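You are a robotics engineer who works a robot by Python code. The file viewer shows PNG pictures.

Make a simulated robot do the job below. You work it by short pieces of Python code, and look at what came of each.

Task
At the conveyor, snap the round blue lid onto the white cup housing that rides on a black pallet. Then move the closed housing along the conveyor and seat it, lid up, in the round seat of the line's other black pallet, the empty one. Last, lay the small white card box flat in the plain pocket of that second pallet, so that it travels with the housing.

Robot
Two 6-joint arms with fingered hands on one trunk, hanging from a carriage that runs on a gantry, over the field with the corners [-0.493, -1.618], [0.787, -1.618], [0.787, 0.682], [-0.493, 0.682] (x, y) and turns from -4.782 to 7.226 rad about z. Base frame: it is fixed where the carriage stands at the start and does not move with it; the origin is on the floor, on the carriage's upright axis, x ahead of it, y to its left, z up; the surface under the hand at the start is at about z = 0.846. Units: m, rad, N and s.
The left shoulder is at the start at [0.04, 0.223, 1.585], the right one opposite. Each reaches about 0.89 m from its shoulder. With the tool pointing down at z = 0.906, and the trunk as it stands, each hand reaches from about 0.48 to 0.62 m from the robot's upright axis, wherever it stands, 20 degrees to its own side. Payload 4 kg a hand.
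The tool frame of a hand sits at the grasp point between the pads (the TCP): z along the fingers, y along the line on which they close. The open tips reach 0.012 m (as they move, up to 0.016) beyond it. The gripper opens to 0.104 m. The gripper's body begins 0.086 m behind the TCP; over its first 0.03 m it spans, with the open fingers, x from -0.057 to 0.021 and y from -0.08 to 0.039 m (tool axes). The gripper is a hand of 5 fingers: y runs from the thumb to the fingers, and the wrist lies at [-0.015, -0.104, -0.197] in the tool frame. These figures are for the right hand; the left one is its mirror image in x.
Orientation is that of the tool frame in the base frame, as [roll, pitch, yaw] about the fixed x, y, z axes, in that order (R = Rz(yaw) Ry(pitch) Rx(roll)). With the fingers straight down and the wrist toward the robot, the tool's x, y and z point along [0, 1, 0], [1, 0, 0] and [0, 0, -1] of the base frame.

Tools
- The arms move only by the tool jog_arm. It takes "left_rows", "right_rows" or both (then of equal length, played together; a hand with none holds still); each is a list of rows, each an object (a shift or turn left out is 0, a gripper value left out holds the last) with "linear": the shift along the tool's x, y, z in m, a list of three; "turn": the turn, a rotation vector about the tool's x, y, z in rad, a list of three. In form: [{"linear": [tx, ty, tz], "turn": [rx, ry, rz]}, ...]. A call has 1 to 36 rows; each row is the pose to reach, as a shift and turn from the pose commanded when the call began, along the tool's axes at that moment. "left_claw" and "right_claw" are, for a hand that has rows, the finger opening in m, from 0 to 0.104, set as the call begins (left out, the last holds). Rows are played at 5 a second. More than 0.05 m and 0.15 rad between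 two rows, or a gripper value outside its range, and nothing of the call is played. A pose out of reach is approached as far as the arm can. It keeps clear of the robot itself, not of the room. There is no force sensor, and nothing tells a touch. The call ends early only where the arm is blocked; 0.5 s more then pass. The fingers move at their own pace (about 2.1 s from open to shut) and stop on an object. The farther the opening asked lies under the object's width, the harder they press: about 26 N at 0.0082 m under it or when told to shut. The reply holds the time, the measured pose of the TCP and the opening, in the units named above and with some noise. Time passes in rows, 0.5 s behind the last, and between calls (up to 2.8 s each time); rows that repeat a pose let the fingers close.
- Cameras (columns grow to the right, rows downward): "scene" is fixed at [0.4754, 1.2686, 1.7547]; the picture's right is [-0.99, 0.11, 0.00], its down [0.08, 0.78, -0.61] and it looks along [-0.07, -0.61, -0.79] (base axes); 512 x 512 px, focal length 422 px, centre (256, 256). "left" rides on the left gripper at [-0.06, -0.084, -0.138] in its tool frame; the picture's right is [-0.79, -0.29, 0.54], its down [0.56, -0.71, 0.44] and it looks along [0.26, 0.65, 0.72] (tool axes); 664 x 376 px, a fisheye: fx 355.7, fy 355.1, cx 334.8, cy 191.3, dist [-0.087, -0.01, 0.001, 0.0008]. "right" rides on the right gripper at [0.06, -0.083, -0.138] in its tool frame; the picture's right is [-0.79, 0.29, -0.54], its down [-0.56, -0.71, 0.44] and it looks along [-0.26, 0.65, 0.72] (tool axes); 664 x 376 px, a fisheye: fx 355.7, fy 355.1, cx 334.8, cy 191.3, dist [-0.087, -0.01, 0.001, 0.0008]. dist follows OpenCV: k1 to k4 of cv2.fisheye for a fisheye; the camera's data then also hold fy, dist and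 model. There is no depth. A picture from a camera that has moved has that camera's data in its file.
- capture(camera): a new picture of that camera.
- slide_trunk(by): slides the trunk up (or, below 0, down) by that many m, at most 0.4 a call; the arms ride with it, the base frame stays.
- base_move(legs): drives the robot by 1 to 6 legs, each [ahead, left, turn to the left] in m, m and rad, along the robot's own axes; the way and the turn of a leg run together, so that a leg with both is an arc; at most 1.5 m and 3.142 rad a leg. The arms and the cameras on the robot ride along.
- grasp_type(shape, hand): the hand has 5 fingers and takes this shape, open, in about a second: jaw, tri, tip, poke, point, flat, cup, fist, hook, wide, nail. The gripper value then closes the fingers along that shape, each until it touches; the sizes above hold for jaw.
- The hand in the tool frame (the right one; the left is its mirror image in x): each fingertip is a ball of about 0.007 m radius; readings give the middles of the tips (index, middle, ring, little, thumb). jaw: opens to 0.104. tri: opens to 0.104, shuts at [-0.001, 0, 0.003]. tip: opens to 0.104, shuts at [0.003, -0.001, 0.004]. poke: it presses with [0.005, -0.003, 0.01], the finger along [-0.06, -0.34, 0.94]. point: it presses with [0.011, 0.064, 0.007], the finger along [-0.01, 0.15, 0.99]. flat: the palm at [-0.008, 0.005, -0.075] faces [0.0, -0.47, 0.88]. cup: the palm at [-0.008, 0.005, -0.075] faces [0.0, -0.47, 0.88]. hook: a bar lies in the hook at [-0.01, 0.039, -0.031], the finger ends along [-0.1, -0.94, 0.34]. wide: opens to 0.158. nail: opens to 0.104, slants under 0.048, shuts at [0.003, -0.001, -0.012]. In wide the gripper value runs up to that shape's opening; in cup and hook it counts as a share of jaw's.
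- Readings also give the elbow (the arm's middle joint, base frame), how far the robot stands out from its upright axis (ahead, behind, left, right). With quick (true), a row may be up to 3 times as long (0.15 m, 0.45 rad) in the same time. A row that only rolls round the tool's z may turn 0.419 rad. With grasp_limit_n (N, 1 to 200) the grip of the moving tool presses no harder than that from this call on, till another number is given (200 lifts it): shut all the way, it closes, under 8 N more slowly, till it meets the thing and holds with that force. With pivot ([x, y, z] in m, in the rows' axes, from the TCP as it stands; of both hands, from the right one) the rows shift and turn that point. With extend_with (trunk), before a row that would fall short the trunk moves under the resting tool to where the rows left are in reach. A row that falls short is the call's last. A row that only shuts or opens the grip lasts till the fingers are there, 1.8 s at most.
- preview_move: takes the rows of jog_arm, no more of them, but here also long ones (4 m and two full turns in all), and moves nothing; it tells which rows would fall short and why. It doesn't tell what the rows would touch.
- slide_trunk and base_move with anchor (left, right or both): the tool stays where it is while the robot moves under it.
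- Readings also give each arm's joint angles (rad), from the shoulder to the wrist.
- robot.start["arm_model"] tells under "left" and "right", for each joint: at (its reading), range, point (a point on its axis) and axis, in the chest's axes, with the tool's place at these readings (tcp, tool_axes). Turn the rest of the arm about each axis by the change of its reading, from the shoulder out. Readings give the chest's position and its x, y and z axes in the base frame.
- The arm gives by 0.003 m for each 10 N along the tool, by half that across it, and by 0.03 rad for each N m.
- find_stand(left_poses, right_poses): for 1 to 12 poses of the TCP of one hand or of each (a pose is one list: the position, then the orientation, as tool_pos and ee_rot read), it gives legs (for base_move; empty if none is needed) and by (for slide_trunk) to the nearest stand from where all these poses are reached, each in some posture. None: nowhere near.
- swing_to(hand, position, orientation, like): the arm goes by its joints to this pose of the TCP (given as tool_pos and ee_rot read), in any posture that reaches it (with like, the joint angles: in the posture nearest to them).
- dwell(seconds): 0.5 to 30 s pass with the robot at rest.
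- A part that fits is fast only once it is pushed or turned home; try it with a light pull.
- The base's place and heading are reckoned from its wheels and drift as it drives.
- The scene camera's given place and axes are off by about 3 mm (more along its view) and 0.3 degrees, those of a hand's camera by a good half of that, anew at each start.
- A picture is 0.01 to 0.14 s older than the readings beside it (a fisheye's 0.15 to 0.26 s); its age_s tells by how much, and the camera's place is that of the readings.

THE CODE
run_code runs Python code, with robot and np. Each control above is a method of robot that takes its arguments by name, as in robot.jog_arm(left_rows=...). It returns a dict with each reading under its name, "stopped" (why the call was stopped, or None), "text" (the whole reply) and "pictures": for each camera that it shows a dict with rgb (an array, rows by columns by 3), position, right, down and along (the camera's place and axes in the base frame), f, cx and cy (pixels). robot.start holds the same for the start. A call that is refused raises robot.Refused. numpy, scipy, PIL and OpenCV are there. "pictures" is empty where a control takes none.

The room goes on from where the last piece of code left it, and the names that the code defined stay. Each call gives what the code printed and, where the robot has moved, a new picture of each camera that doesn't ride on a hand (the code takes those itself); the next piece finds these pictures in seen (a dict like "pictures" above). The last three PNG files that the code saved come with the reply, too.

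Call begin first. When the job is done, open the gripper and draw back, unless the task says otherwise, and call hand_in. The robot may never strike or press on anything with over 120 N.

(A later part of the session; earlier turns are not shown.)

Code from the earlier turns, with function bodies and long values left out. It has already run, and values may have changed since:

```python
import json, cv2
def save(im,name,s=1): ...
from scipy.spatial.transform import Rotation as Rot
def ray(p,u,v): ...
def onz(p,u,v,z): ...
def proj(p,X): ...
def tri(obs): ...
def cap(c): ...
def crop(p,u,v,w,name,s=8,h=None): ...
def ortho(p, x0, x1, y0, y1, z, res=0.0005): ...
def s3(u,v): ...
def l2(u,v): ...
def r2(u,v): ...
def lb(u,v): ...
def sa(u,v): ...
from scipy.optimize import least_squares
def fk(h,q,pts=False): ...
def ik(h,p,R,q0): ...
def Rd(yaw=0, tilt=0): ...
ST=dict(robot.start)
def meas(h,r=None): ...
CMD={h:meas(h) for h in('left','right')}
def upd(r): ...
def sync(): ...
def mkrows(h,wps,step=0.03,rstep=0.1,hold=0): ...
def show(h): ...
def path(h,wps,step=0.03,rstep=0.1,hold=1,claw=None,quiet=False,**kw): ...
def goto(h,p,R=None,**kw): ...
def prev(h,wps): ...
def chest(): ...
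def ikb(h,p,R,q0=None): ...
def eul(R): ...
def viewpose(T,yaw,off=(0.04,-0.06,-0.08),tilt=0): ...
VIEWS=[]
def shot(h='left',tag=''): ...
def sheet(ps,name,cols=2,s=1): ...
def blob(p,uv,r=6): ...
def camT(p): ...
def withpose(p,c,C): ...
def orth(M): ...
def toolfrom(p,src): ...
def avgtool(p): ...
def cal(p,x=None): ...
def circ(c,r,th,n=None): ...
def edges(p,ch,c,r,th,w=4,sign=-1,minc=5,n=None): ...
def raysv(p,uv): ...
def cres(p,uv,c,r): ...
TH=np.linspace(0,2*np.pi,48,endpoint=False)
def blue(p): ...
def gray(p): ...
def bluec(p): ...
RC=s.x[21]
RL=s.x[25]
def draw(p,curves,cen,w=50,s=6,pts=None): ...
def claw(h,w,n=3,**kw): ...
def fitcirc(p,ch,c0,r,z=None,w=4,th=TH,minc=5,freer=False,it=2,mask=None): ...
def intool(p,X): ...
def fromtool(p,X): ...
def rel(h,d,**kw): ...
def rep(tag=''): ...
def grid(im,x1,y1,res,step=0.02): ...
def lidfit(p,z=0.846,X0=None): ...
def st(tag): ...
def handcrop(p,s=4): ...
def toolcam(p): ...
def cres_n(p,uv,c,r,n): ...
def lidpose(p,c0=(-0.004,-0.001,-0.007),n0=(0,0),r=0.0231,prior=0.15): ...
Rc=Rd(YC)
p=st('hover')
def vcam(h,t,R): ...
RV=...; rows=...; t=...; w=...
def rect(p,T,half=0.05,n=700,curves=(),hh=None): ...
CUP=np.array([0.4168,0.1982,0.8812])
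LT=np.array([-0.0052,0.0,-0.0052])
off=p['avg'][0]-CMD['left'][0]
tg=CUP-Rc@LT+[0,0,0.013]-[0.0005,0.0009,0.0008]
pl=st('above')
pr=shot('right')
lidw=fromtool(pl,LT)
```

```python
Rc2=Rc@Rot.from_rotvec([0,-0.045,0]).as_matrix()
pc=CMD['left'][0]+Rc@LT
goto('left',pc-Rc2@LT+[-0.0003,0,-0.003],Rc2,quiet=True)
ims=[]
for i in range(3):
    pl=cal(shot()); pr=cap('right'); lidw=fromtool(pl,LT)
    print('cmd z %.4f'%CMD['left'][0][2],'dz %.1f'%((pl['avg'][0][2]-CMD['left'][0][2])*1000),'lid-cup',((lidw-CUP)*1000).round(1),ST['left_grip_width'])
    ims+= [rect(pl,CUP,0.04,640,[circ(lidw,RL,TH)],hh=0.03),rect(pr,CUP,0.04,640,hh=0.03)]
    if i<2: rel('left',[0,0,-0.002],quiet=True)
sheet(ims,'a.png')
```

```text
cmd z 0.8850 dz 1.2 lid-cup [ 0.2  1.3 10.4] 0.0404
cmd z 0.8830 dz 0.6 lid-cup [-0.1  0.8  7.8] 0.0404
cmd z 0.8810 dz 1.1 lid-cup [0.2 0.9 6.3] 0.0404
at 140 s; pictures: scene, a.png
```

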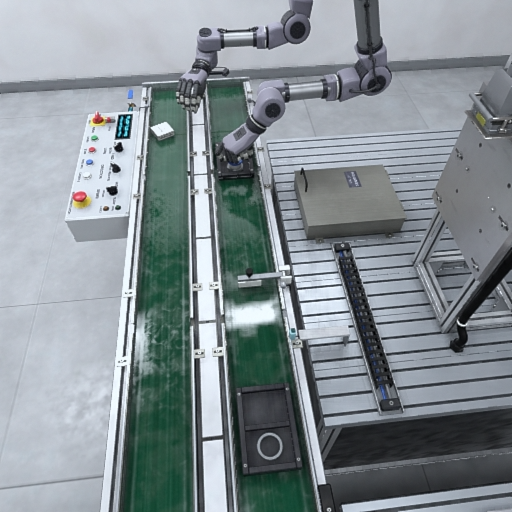

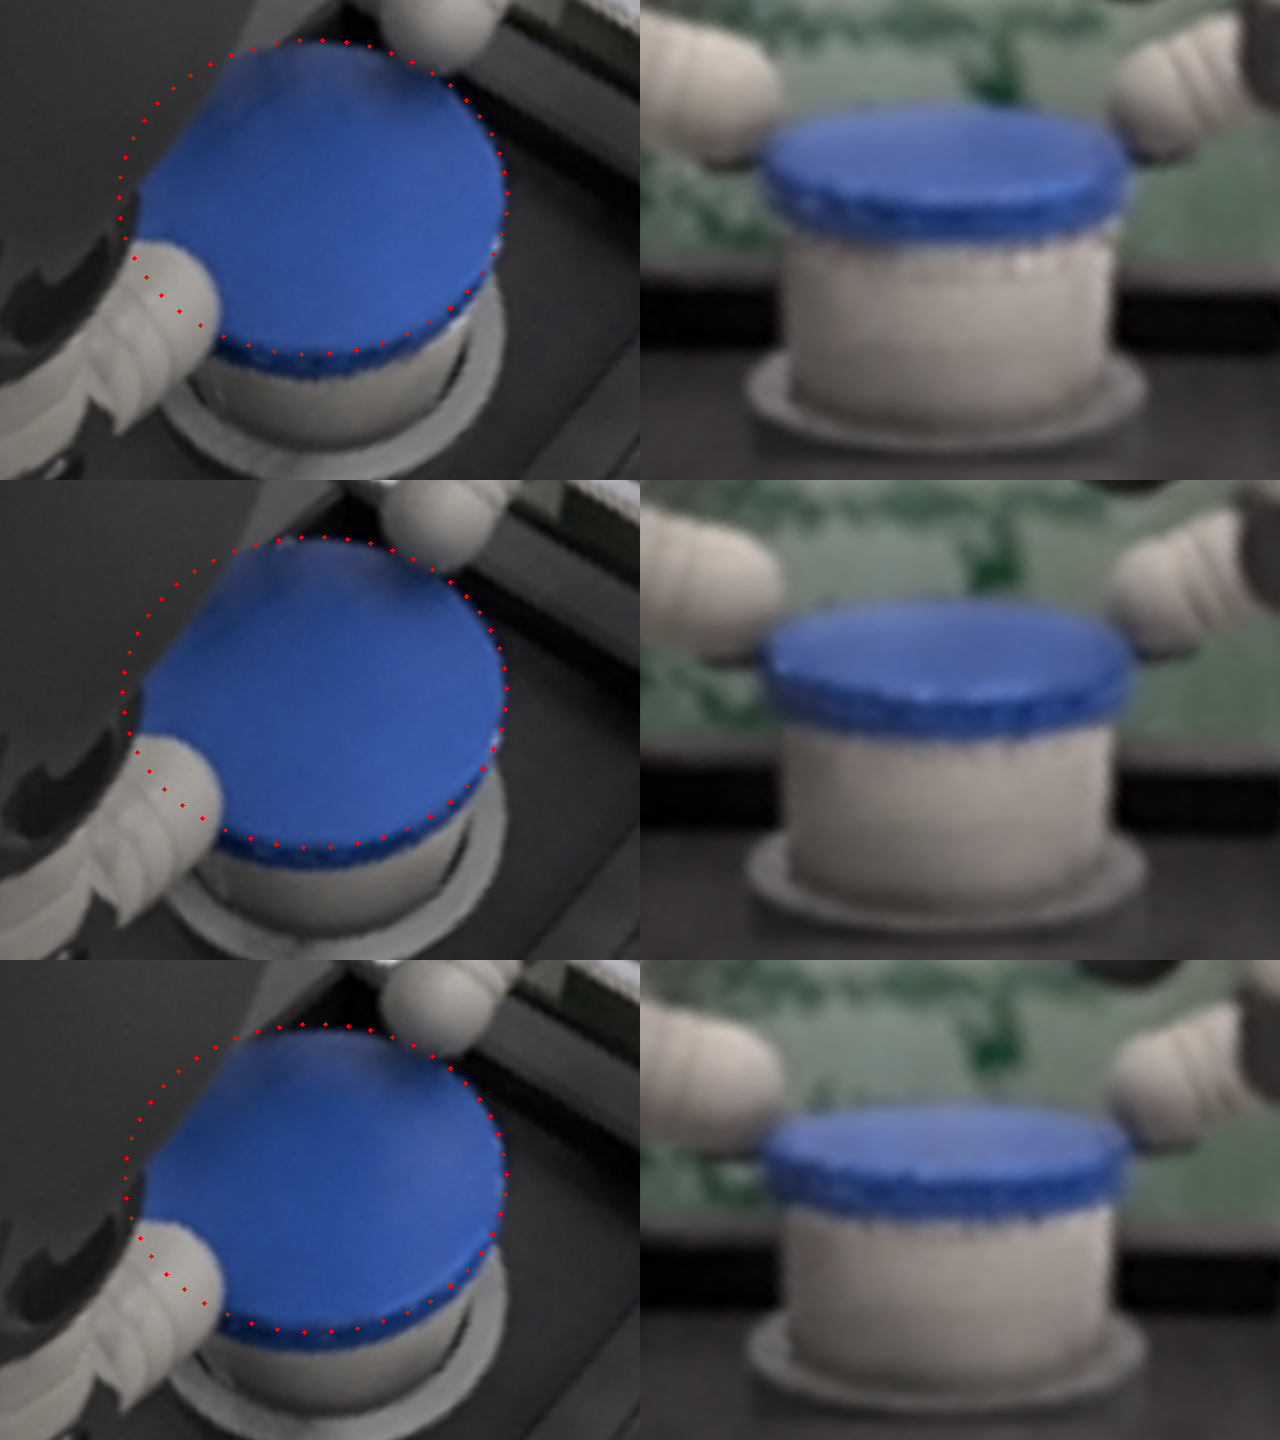

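```python
def fitpose(ps,c0,r,chf,n0=(0,0),w0=3,filt=None,z=None):
    x=np.r_[c0,n0]; th=np.linspace(0,2*np.pi,96,endpoint=False)
    for k in range(3):
        n=np.r_[x[3:],1.]; n/=np.linalg.norm(n)
        E=[edges(p,chf(p),x[:3],r,th,w=w0 if k==0 else 1.75,n=n,minc=3) for p in ps]
        def f(y):
            n=np.r_[y[3:],1.]; n/=np.linalg.norm(n); out=[]
            for p,e in zip(ps,E):
                C=proj(p,circ(y[:3],r,np.linspace(0,2*np.pi,721),n)); T=np.gradient(C,axis=0); T/=np.linalg.norm(T,axis=1)[:,None]
                i=np.linalg.norm(e[:,None]-C[None],axis=2).argmin(1); d=e-C[i]; out+=list(d[:,0]*T[i,1]-d[:,1]*T[i,0])
            return np.r_[out,0 if z is None else (y[2]-z)/0.0002]
        s=least_squares(f,x,loss='cauchy',f_scale=0.3,x_scale=[1e-3]*3+[.03]*2,diff_step=None); x=s.x
    return x,np.median(np.abs(s.fun)),E
# right camera: offset from the bare cup in its first picture
qr=VIEWS[[i for i,v in enumerate(VIEWS) if v['h']=='right'][0]]
xc,m,E=fitpose([qr],CUP+[-0.001,0,0.002],RC,gray); print('cup in right cam',xc,m)
def shiftcam(p,d): return withpose(p,p['position']+d,camT(p)[1])
d=xc[:3]-CUP; a=CUP-qr['position']; a/=np.linalg.norm(a); d-=a*(d@a); print(d)
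RCAM=shiftcam(qr,-d)
def rcam():
    q=dict(RCAM); q['rgb']=cap('right')['rgb']; return q
pr=rcam()
for ps in ([pl],[pl,pr]):
    x,m,E=fitpose(ps,lidw,RL,blue); print(x,(x[:3]-CUP)*1000,m)
n=np.r_[x[3:],1]
sheet([rect(q,CUP,0.04,800,[circ(x[:3],RL,TH,n),circ(CUP,RC,TH)],hh=0.035) for q in (pl,pr)],'a.png')
```

```text
cup in right cam [ 0.415   0.2007  0.8832  0.004  -0.0312] 0.13222968974967206
[-0.0018  0.0007  0.0025]
[ 0.4204  0.2011  0.8819 -0.0234  0.0255] [3.6037 2.8877 0.7082] 0.19441778628467754
[0.4179 0.1997 0.8858 0.0082 0.0516] [1.0638 1.4821 4.5948] 0.14123988788638978
at 140 s; pictures: a.png
```

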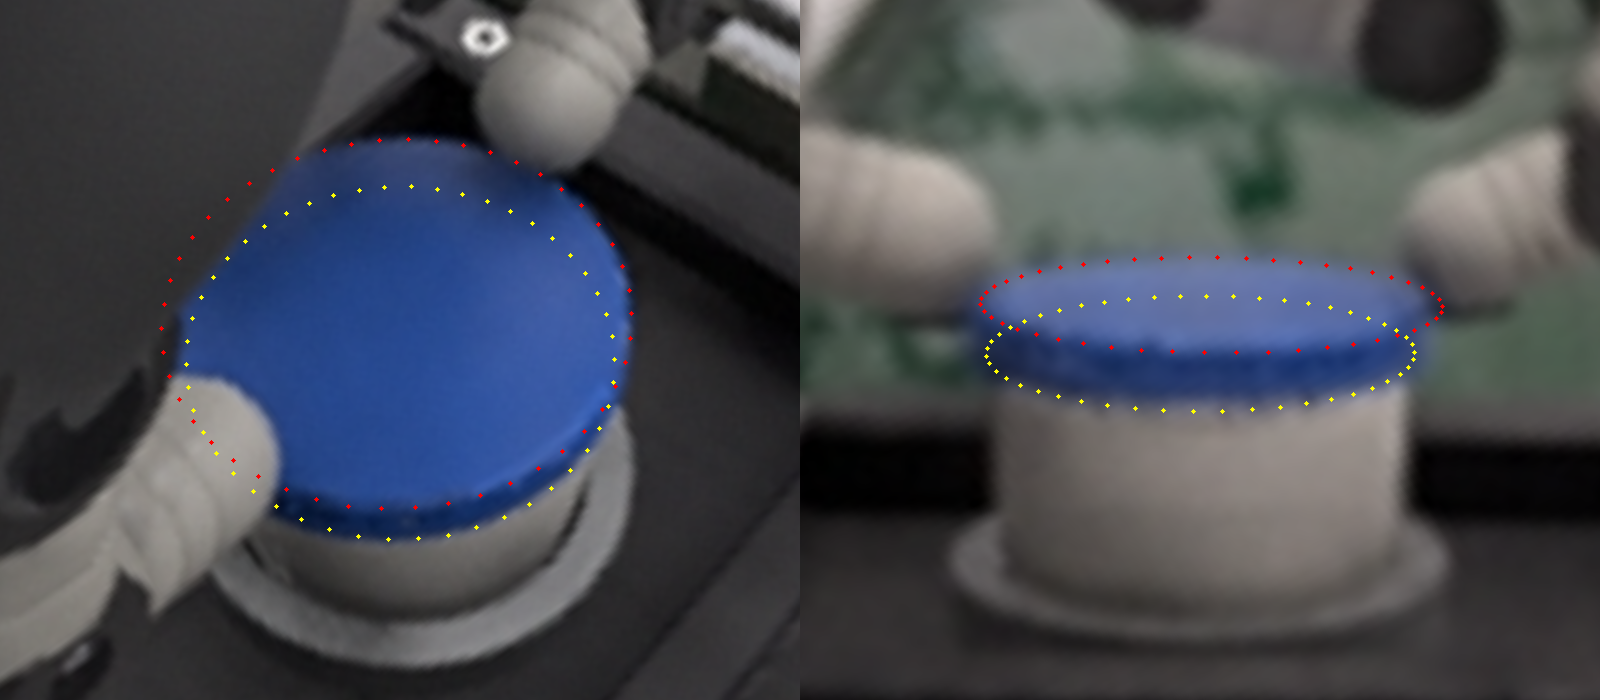

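```python
def look(tag,z0=None):
    global pl,pr,lidw,XL
    pl=cal(shot()); pr=rcam(); lidw=fromtool(pl,LT)
    x,m,E=fitpose([pl,pr],lidw-[0,0,0.001] if z0 is None else np.r_[CUP[:2],z0],RL,blue); XL=x
    print(tag,'cmd z %.4f'%CMD['left'][0][2],'dz %.1f'%((pl['avg'][0][2]-CMD['left'][0][2])*1000),'model',((lidw-CUP)*1000).round(1),'fit',((x[:3]-CUP)*1000).round(1),x[3:].round(3),ST['left_grip_width'])
    return [rect(q,CUP,0.04,640,hh=0.03) for q in (pl,pr)]
path('left',[(CMD['left'][0]+[0,0,0.0008],None),(CMD['left'][0]+[-0.0002,-0.0013,0.0008],None),(CMD['left'][0]+[-0.0002,-0.0013,-0.0003],None)],quiet=True)
ims=look('shift')
rel('left',[0,0,-0.0015],quiet=True); ims+=look('down')
sheet(ims,'a.png')
```

```text
shift cmd z 0.8807 dz 0.9 model [-0.2 -0.9  5.8] fit [ 0.4 -0.5  4.7] [0.011 0.045] 0.0404
down cmd z 0.8792 dz 2.0 model [ 0.4 -0.6  5.4] fit [ 0.9 -0.1  4.1] [-0.005  0.028] 0.0405
at 143 s; pictures: scene, a.png
```

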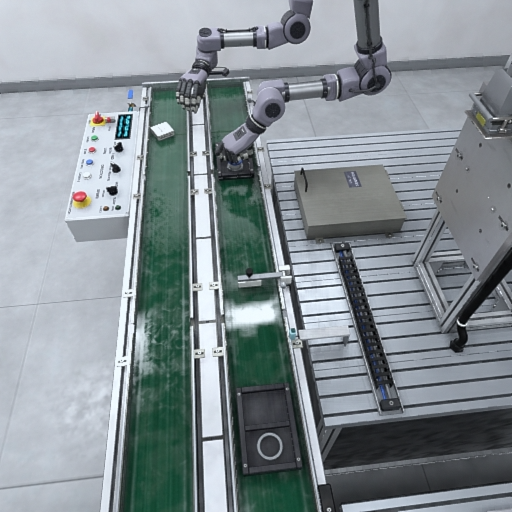

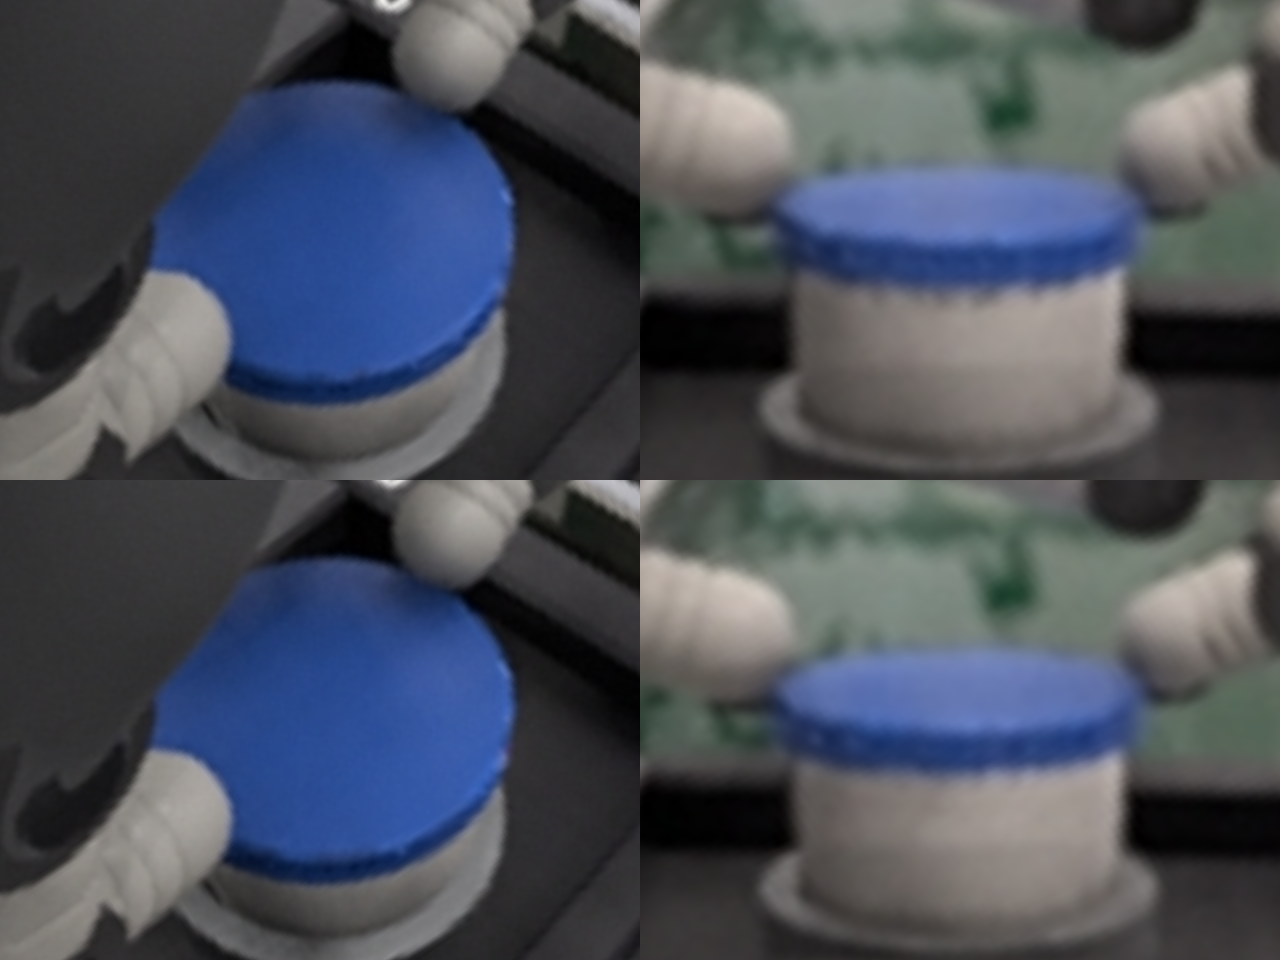

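```python
rel('left',[0,0,0.0008],quiet=True)
claw('left',0.054,n=4)
rel('left',[0,0,0.03],step=0.008,quiet=True)
ims=look('released',0.8855)
sheet(ims,'a.png'); REST=XL.copy(); RESTim=pr
```

```text
released cmd z 0.9100 dz 1.2 model [-0.7 -1.1 35.3] fit [ 0.3 -0.3  4.3] [-0.017  0.023] 0.0537
at 147 s; pictures: scene, a.png
```

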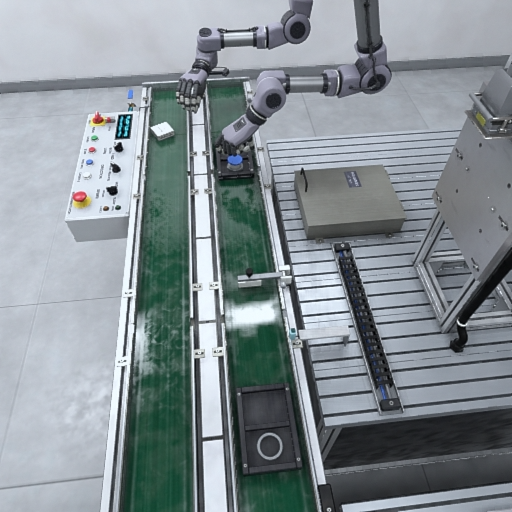

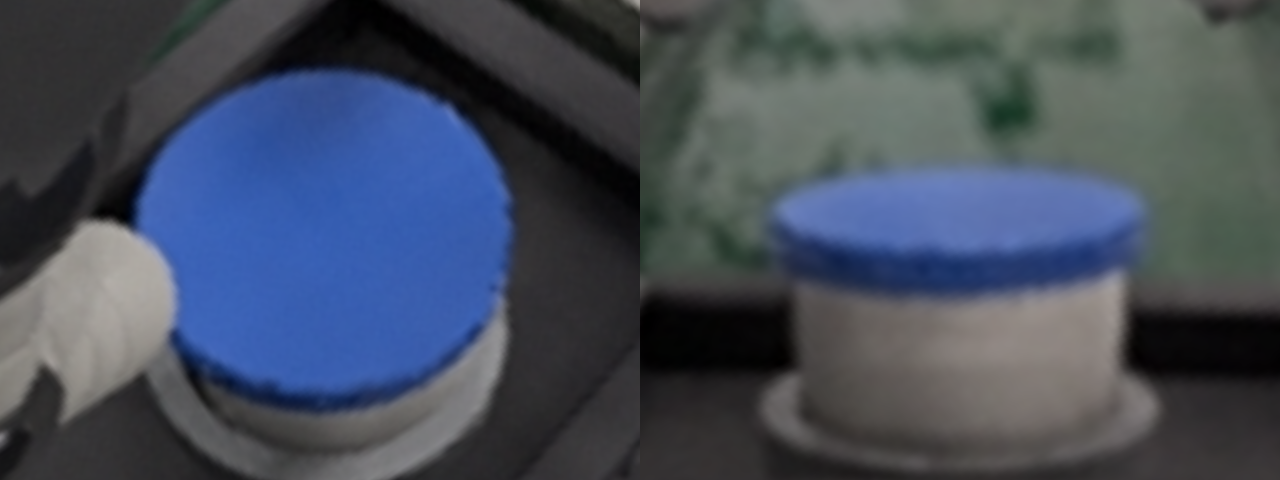

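```python
rel('left',[0,0,0.03],quiet=True)
upd(robot.grasp_type(shape='poke',hand='left')); print(ST['left_fingertips'],ST['left_grip_width'])
upd(robot.dwell(seconds=1)); print(ST['left_fingertips'])
FT=np.array(ST['left_fingertips'][0])
Rp=Rd(0.2)
tg=CUP+[0.0002,-0.0002,0.0043+0.007+0.005]-Rp@FT-[0.0007,0.0005,0.001]
path('left',[([tg[0],tg[1],CMD['left'][0][2]],Rp),(tg,Rp)],step=0.012,grasp_limit_n=200)
ims=look('over',0.8855); tip=fromtool(pl,np.array(ST['left_fingertips'][0])); print('tip',(tip-CUP)*1000)
sheet([rect(q,CUP+[0,0,.01],0.05,700,[tip[None],(CUP+[0,0,.0043])[None]]) for q in (pl,pr)],'a.png')
```

```text
[[-0.0055, -0.0025, 0.0019], [0.01, -0.0028, -0.0448], [0.0262, -0.007, -0.0515], [0.0425, -0.0088, -0.0573], [-0.0154, 0.0029, -0.0357]] 0.0
[[-0.0047, -0.0012, 0.0038], [0.0103, -0.0043, -0.0473], [0.0255, -0.0071, -0.0555], [0.0418, -0.0097, -0.0616], [-0.0068, -0.003, -0.0414]]
left pos [0.4179 0.2035 0.9004] err mm [1.4 1.2 0.1] rot err [-0.003 -0.001 -0.004] grip 0.0 q [-0.428, -0.115, 0.0, 2.03, -0.209, -0.962, 0.178] elbow [0.0059, 0.123, 1.1137] chest [0.0801, -0.0599, 1.4365]
over cmd z 0.9003 dz 0.5 model [ 1.2  0.6 24.8] fit [0.1 0.6 3.9] [-0.011  0.019] 0.0
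tip [-0.0413  0.8601 15.7915]
at 152 s; pictures: scene, a.png
```

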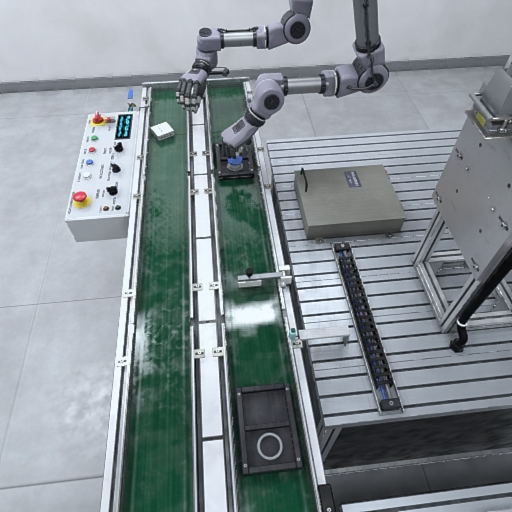

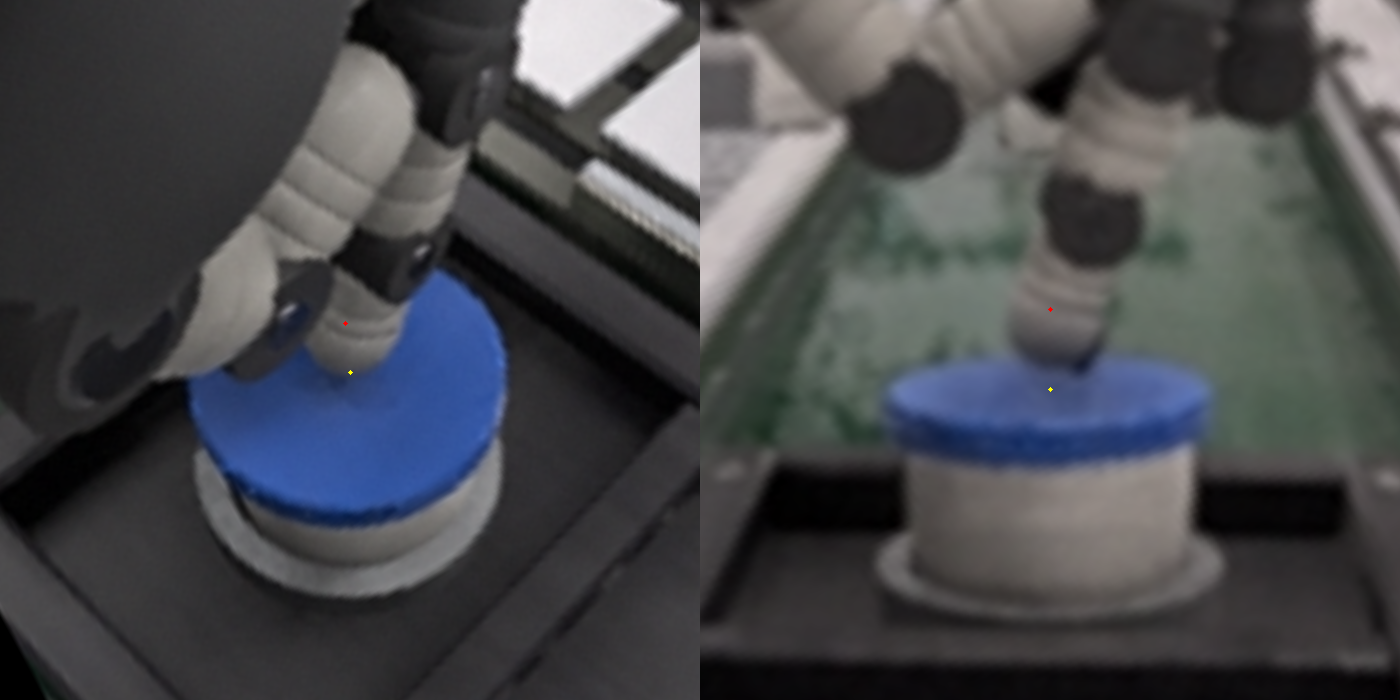

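```python
def lidedge(pr):
    # height of the lid's lower front edge and of the seat ring's front, in the side view (mm)
    im=rect(pr,CUP,0.04,640,hh=0.04).astype(float); b=(im[...,2]-im[...,0])
    out=[]
    for c0,c1 in((170,220),(270,370),(420,470)):
        pf=b[:,c0:c1].mean(1); g=-np.gradient(cv2.GaussianBlur(pf[:,None],(1,0),0,sigmaY=3).ravel()); g[:300]=0; g[470:]=0; i=g.argmax(); w=np.clip(g[i-14:i+15],0,None); out.append(((np.arange(i-14,i+15)*w).sum()/w.sum()-320)/8)
    return np.round(out,2)
print('rest',lidedge(RESTim),lidedge(pr))
rel('left',[-0.002,-0.0006,-0.002],quiet=True)
ims=[]
for i in range(5):
    rel('left',[0,0,-0.002],quiet=True)
    pl=cal(shot()); pr=rcam(); tip=fromtool(pl,np.array(ST['left_fingertips'][0]))
    print('cmd z %.4f'%CMD['left'][0][2],'give',((pl['avg'][0]-CMD['left'][0])*1000).round(1),'tip',((tip-CUP)*1000).round(1),ST['left_fingertips'][0],'edge',lidedge(pr))
    ims.append(rect(pr,CUP,0.04,480,hh=0.04))
sheet(ims,'a.png',3)
```

```text
rest [5.75 6.88 5.21] [5.83 6.88 5.12]
cmd z 0.8963 give [1.3 0.9 2.3] tip [-1.2 -0.4 13.6] [-0.0047, -0.0012, 0.0038] edge [6.01 6.91 5.13]
cmd z 0.8943 give [2.  1.4 3.5] tip [-0.5 -0.3 15.2] [-0.0051, -0.0013, 0.0015] edge [5.99 6.88 5.04]
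cmd z 0.8923 give [2.2 1.3 5.1] tip [-2.1 -0.7 14.2] [-0.005, -0.0031, 0.0021] edge [6.14 7.02 5.25]
cmd z 0.8903 give [2.3 1.1 7.3] tip [-2.  -0.9 14.3] [-0.005, -0.0031, 0.0021] edge [6.01 7.01 5.17]
time_s: 159.1
left_tool_pos: [0.4193, 0.202, 0.8973]
left_ee_rot: [3.133, 0.013, 1.768]
left_grip_width: 0.0
left_shape: poke
left_fingertips: [[-0.005, -0.0031, 0.0021], [0.0103, -0.0043, -0.0473], [0.0255, -0.0071, -0.0555], [0.0418, -0.0097, -0.0616], [-0.0056, -0.0036, -0.041]]
left_joint angles: [-0.433, -0.11, 0.0, 2.021, -0.201, -0.939, 0.187]
left_elbow: [0.001, 0.1259, 1.1134]
right_tool_pos: [0.5393, -0.0292, 0.9298]
right_ee_rot: [2.422, -0.006, 2.771]
right_grip_width: 0.0199
right_shape: jaw
right_fingertips: [[0.0069, 0.0171, 0.0042], [-0.0102, 0.0172, 0.0037], [-0.0259, 0.0178, 0.0003], [-0.0469, 0.0179, -0.0116], [0.0, -0.0177, 0.003]]
right_joint angles: [0.051, -0.173, 0.0, 1.524, 1.176, -1.201, -1.48]
right_elbow: [0.1697, -0.2244, 1.0986]
left joints allow a turn about the tool's z of: [2.269, -0.175]
trunk travel left (down, up): [-0.609, 0.191]
robot x, y, heading: [0.079, -0.0624, -0.006]
stands out: [0.516, 0.134, 0.33, 0.287]
chest position: [0.0809, -0.0588, 1.4364]
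chest axes: [[1.0, -0.0001, 0.0006], [0.0001, 1.0, 0.0002], [-0.0006, -0.0002, 1.0]]
Traceback (most recent call last):
  File "code40", line 13, in <module>
    rel('left',[0,0,-0.002],quiet=True)
    ~~~^^^^^^^^^^^^^^^^^^^^^^^^^^^^^^^^
  File "code19", line 3, in rel
    return goto(h,CMD[h][0]+np.array(d),**kw)
  File "code5", line 37, in goto
    def goto(h,p,R=None,**kw): return path(h,[(p,R)],**kw)
                                      ~~~~^^^^^^^^^^^^^^^^
  File "code5", line 35, in path
    print(r['text']); CMD[h]=meas(h); raise RuntimeError('move fell short')
                                      ^^^^^^^^^^^^^^^^^^^^^^^^^^^^^^^^^^^^^
RuntimeError: move fell short
at 159 s; pictures: scene
```

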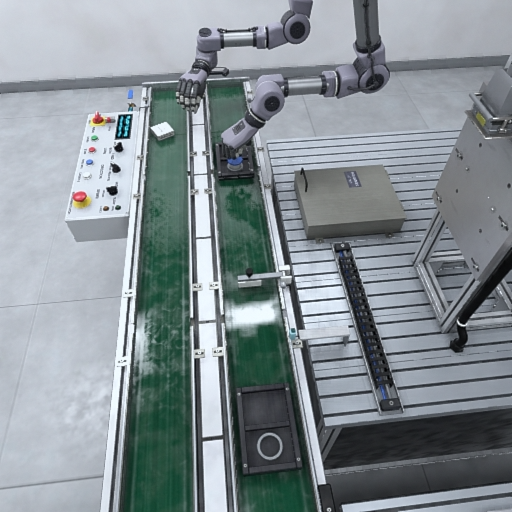

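```python
CMD['left']=(tg+[-0.002,-0.0006,-0.012],Rp); print(CMD['left'][0])
def push(h,d,hold=1,step=0.03,**kw):
    rows,end=mkrows(h,[(CMD[h][0]+np.array(d),None)],step,0.1,hold)
    r=upd(robot.jog_arm(**{h+'_rows':rows},**kw)); CMD[h]=end
    if r.get('stopped') or 'short' in r['text'] or 'block' in r['text']: print(r['text'])
    return r
def pstat():
    global pl,pr
    pl=cal(shot()); pr=rcam(); tip=fromtool(pl,np.array(ST['left_fingertips'][0]))
    print('cmd z %.4f'%CMD['left'][0][2],'give',((pl['avg'][0]-CMD['left'][0])*1000).round(1),'tip',((tip-CUP)*1000).round(1),ST['left_fingertips'][0],'edge',lidedge(pr))
    return rect(pr,CUP,0.04,480,hh=0.04)
ims=ims[:1]+[pstat()]
for i in range(3):
    r=push('left',[0,0,-0.002]); ims.append(pstat())
    if r.get('stopped') or lidedge(pr)[1]>8: break
sheet(ims,'a.png',3)
```

```text
[0.4145 0.2017 0.8883]
cmd z 0.8883 give [4.4 2.3 9.4] tip [ 1.3  0.4 15.1] [-0.0052, -0.0019, 0.0015] edge [6.28 7.04 5.16]
cmd z 0.8863 give [ 3.4  2.1 11.1] tip [-1.   0.5 13.8] [-0.0046, -0.0031, 0.0024] edge [6.33 7.25 5.63]
cmd z 0.8843 give [ 4.1  1.7 13.4] tip [ 0.8  0.  14.1] [-0.0049, -0.002, 0.0024] edge [6.34 7.36 5.76]
cmd z 0.8823 give [ 5.   1.6 15.1] tip [ 0.6 -0.1 14.3] [-0.0047, -0.0032, 0.002] edge [6.44 7.39 5.64]
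at 163 s; pictures: scene, a.png
```

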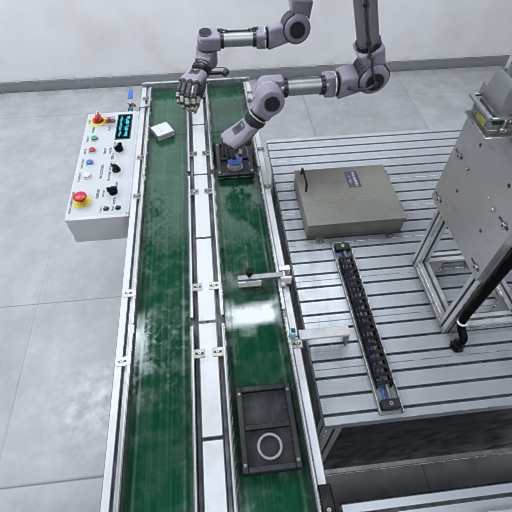

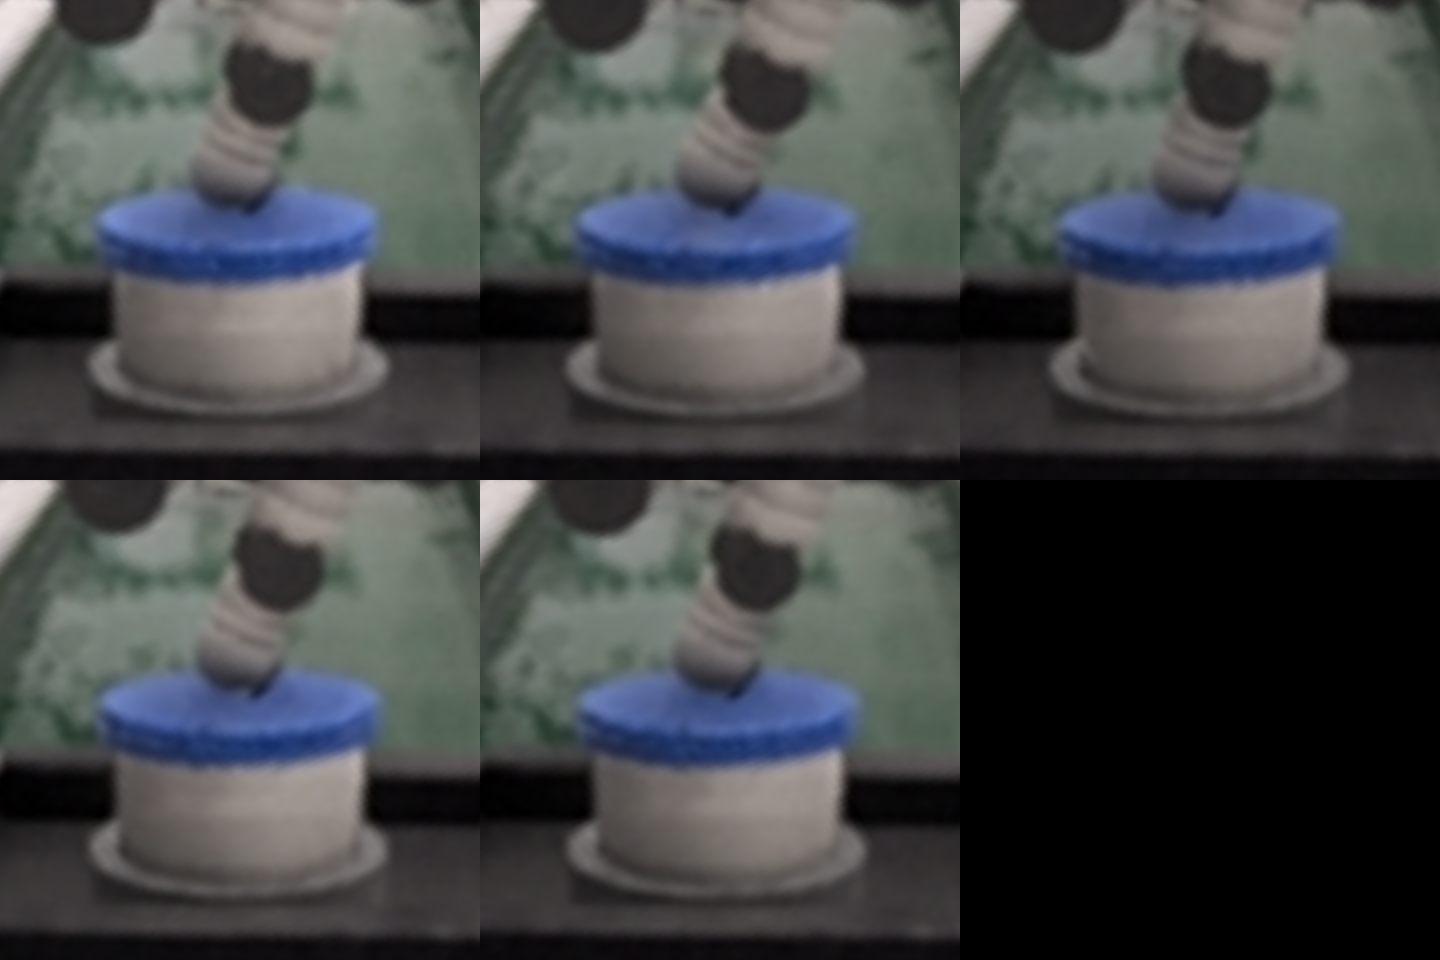

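```python
push('left',[0,0,0.022],step=0.004); pstat()
rel('left',[0,0,0.035],quiet=True)
upd(robot.grasp_type(shape='tri',hand='left')); claw('left',0.058,n=6)
ims=look('after press',0.8855); print(lidedge(pr))
sheet(ims+[rect(RESTim,CUP,0.04,640,hh=0.03),rect(qr,CUP+d,0.04,640,hh=0.03)],'a.png')
```

```text
cmd z 0.9043 give [1.2 2.  1.1] tip [-0.4  0.1 21.5] [-0.0055, -0.0005, 0.0028] edge [5.83 6.51 4.5 ]
after press cmd z 0.9393 dz 0.5 model [-0.2  0.5 63.8] fit [-0.8  2.6  4.1] [-0.026  0.022] 0.0589
[5.48 6.13 4.04]
at 170 s; pictures: scene, a.png
```

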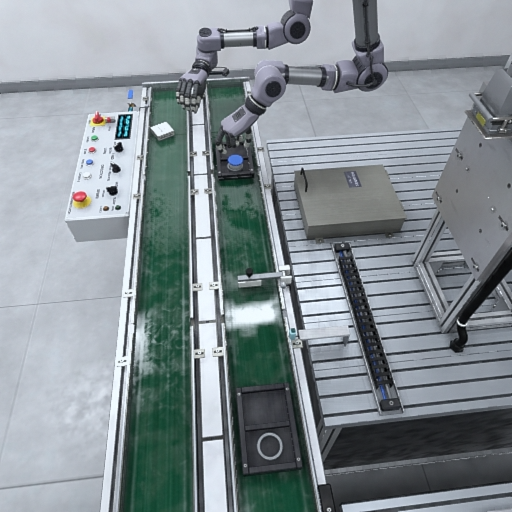

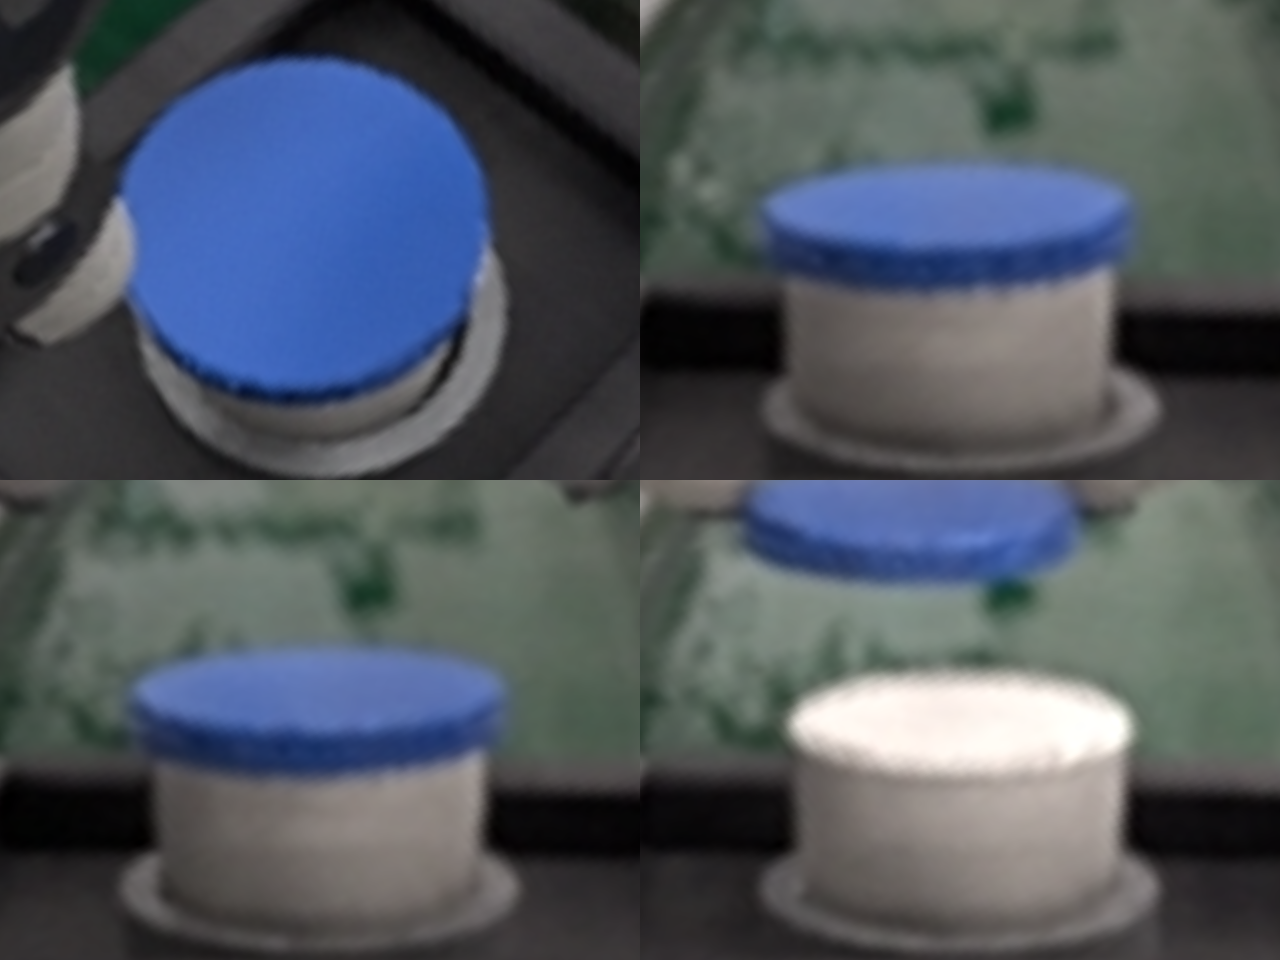

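```python
ims=[]
for i in range(3):
    upd(robot.dwell(seconds=1.0))
    ims+=look('wait',0.8855); print(lidedge(pr))
sheet(ims,'a.png')
```

```text
wait cmd z 0.9393 dz 0.5 model [-0.2  0.5 63.8] fit [-0.8  2.6  4.1] [-0.025  0.023] 0.0589
[5.47 6.15 4.13]
wait cmd z 0.9393 dz 0.5 model [-0.2  0.5 63.8] fit [-0.8  2.6  4.1] [-0.026  0.023] 0.0589
[5.47 6.04 4.03]
wait cmd z 0.9393 dz 0.5 model [-0.2  0.5 63.8] fit [-0.8  2.6  4.1] [-0.026  0.024] 0.0589
[5.46 6.12 4.  ]
at 175 s; pictures: scene, a.png
```

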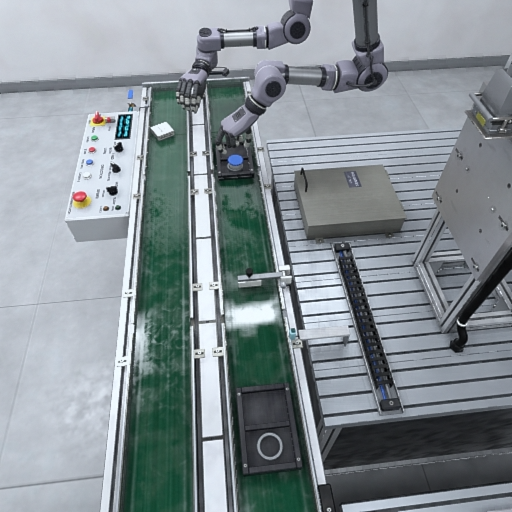

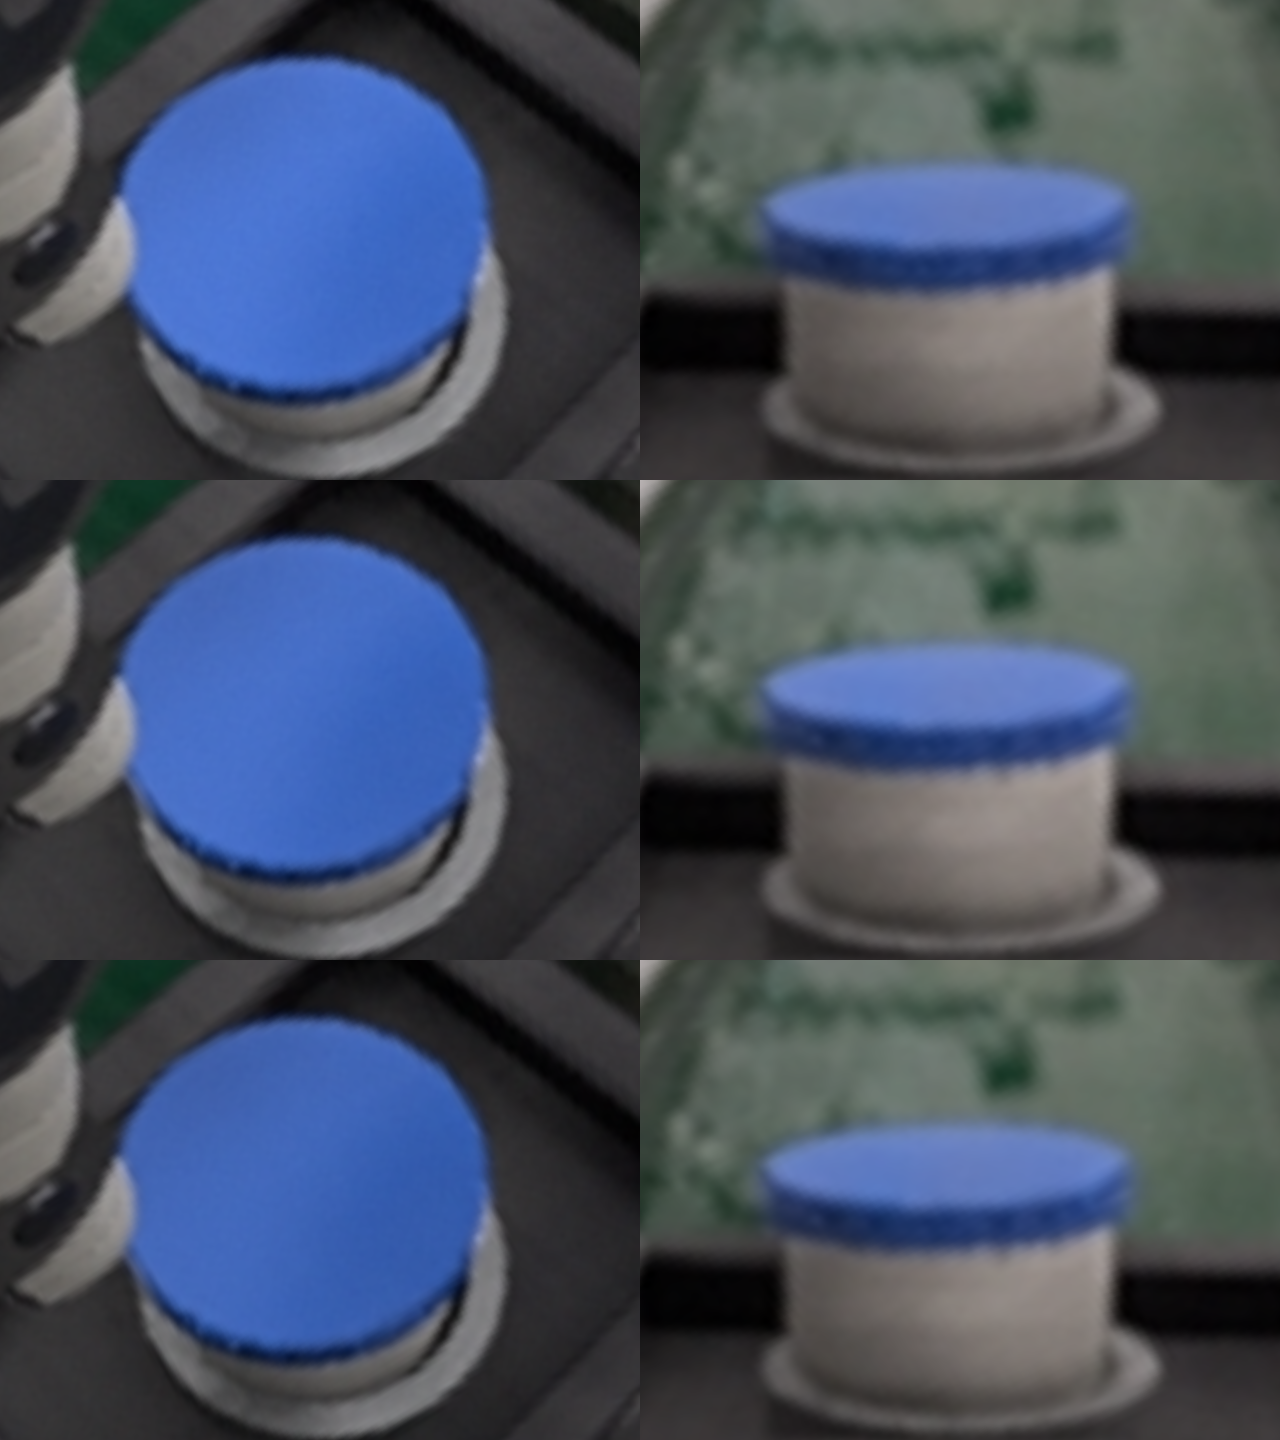

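```python
LC=XL[:3].copy(); Rg=Rd(0.2)
tg=LC-Rg@np.array([0.0007,-0.0005,0.0015])-[0.0008,0.0008,0.0008]
path('left',[([tg[0],tg[1],0.91],Rg),(tg,Rg)],step=0.01)
ims=look('around',0.8855)
claw('left',0.0,n=6,grasp_limit_n=5)
ims+=look('closed',0.8855); print(ST['left_fingertips'])
rel('left',[0,0,0.012],step=0.003,quiet=True)
ims+=look('lifted',0.8975); print(ST['left_fingertips'])
sheet(ims,'a.png')
```

```text
left pos [0.4162 0.2    0.8865] err mm [0.4 0.6 0.5] rot err [-0.004 -0.    -0.004] grip 0.0589 q [-0.428, -0.119, 0.0, 1.983, -0.218, -0.915, 0.188] elbow [0.0065, 0.119, 1.1138] chest [0.0804, -0.059, 1.4364]
around cmd z 0.8860 dz 1.1 model [ 0.6 -2.2 11.2] fit [-0.8  2.2  4.1] [-0.018  0.021] 0.0589
closed cmd z 0.8860 dz 1.0 model [ 0.5 -2.2 11. ] fit [-0.9  3.2  5. ] [-0.022  0.065] 0.0396
[[-0.0081, 0.0265, 0.0038], [0.0106, 0.0244, 0.0033], [0.0276, -0.0044, -0.0646], [0.0428, -0.0075, -0.0686], [0.0008, -0.0301, 0.0027]]
lifted cmd z 0.8980 dz 0.4 model [ 1.1 -2.3 22.5] fit [-0.6 -1.  17.9] [-0.037  0.064] 0.0395
[[-0.0081, 0.0265, 0.0038], [0.0106, 0.0244, 0.0033], [0.0276, -0.0044, -0.0646], [0.0428, -0.0084, -0.0696], [-0.0008, -0.0297, 0.0034]]
at 181 s; pictures: scene, a.png
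```

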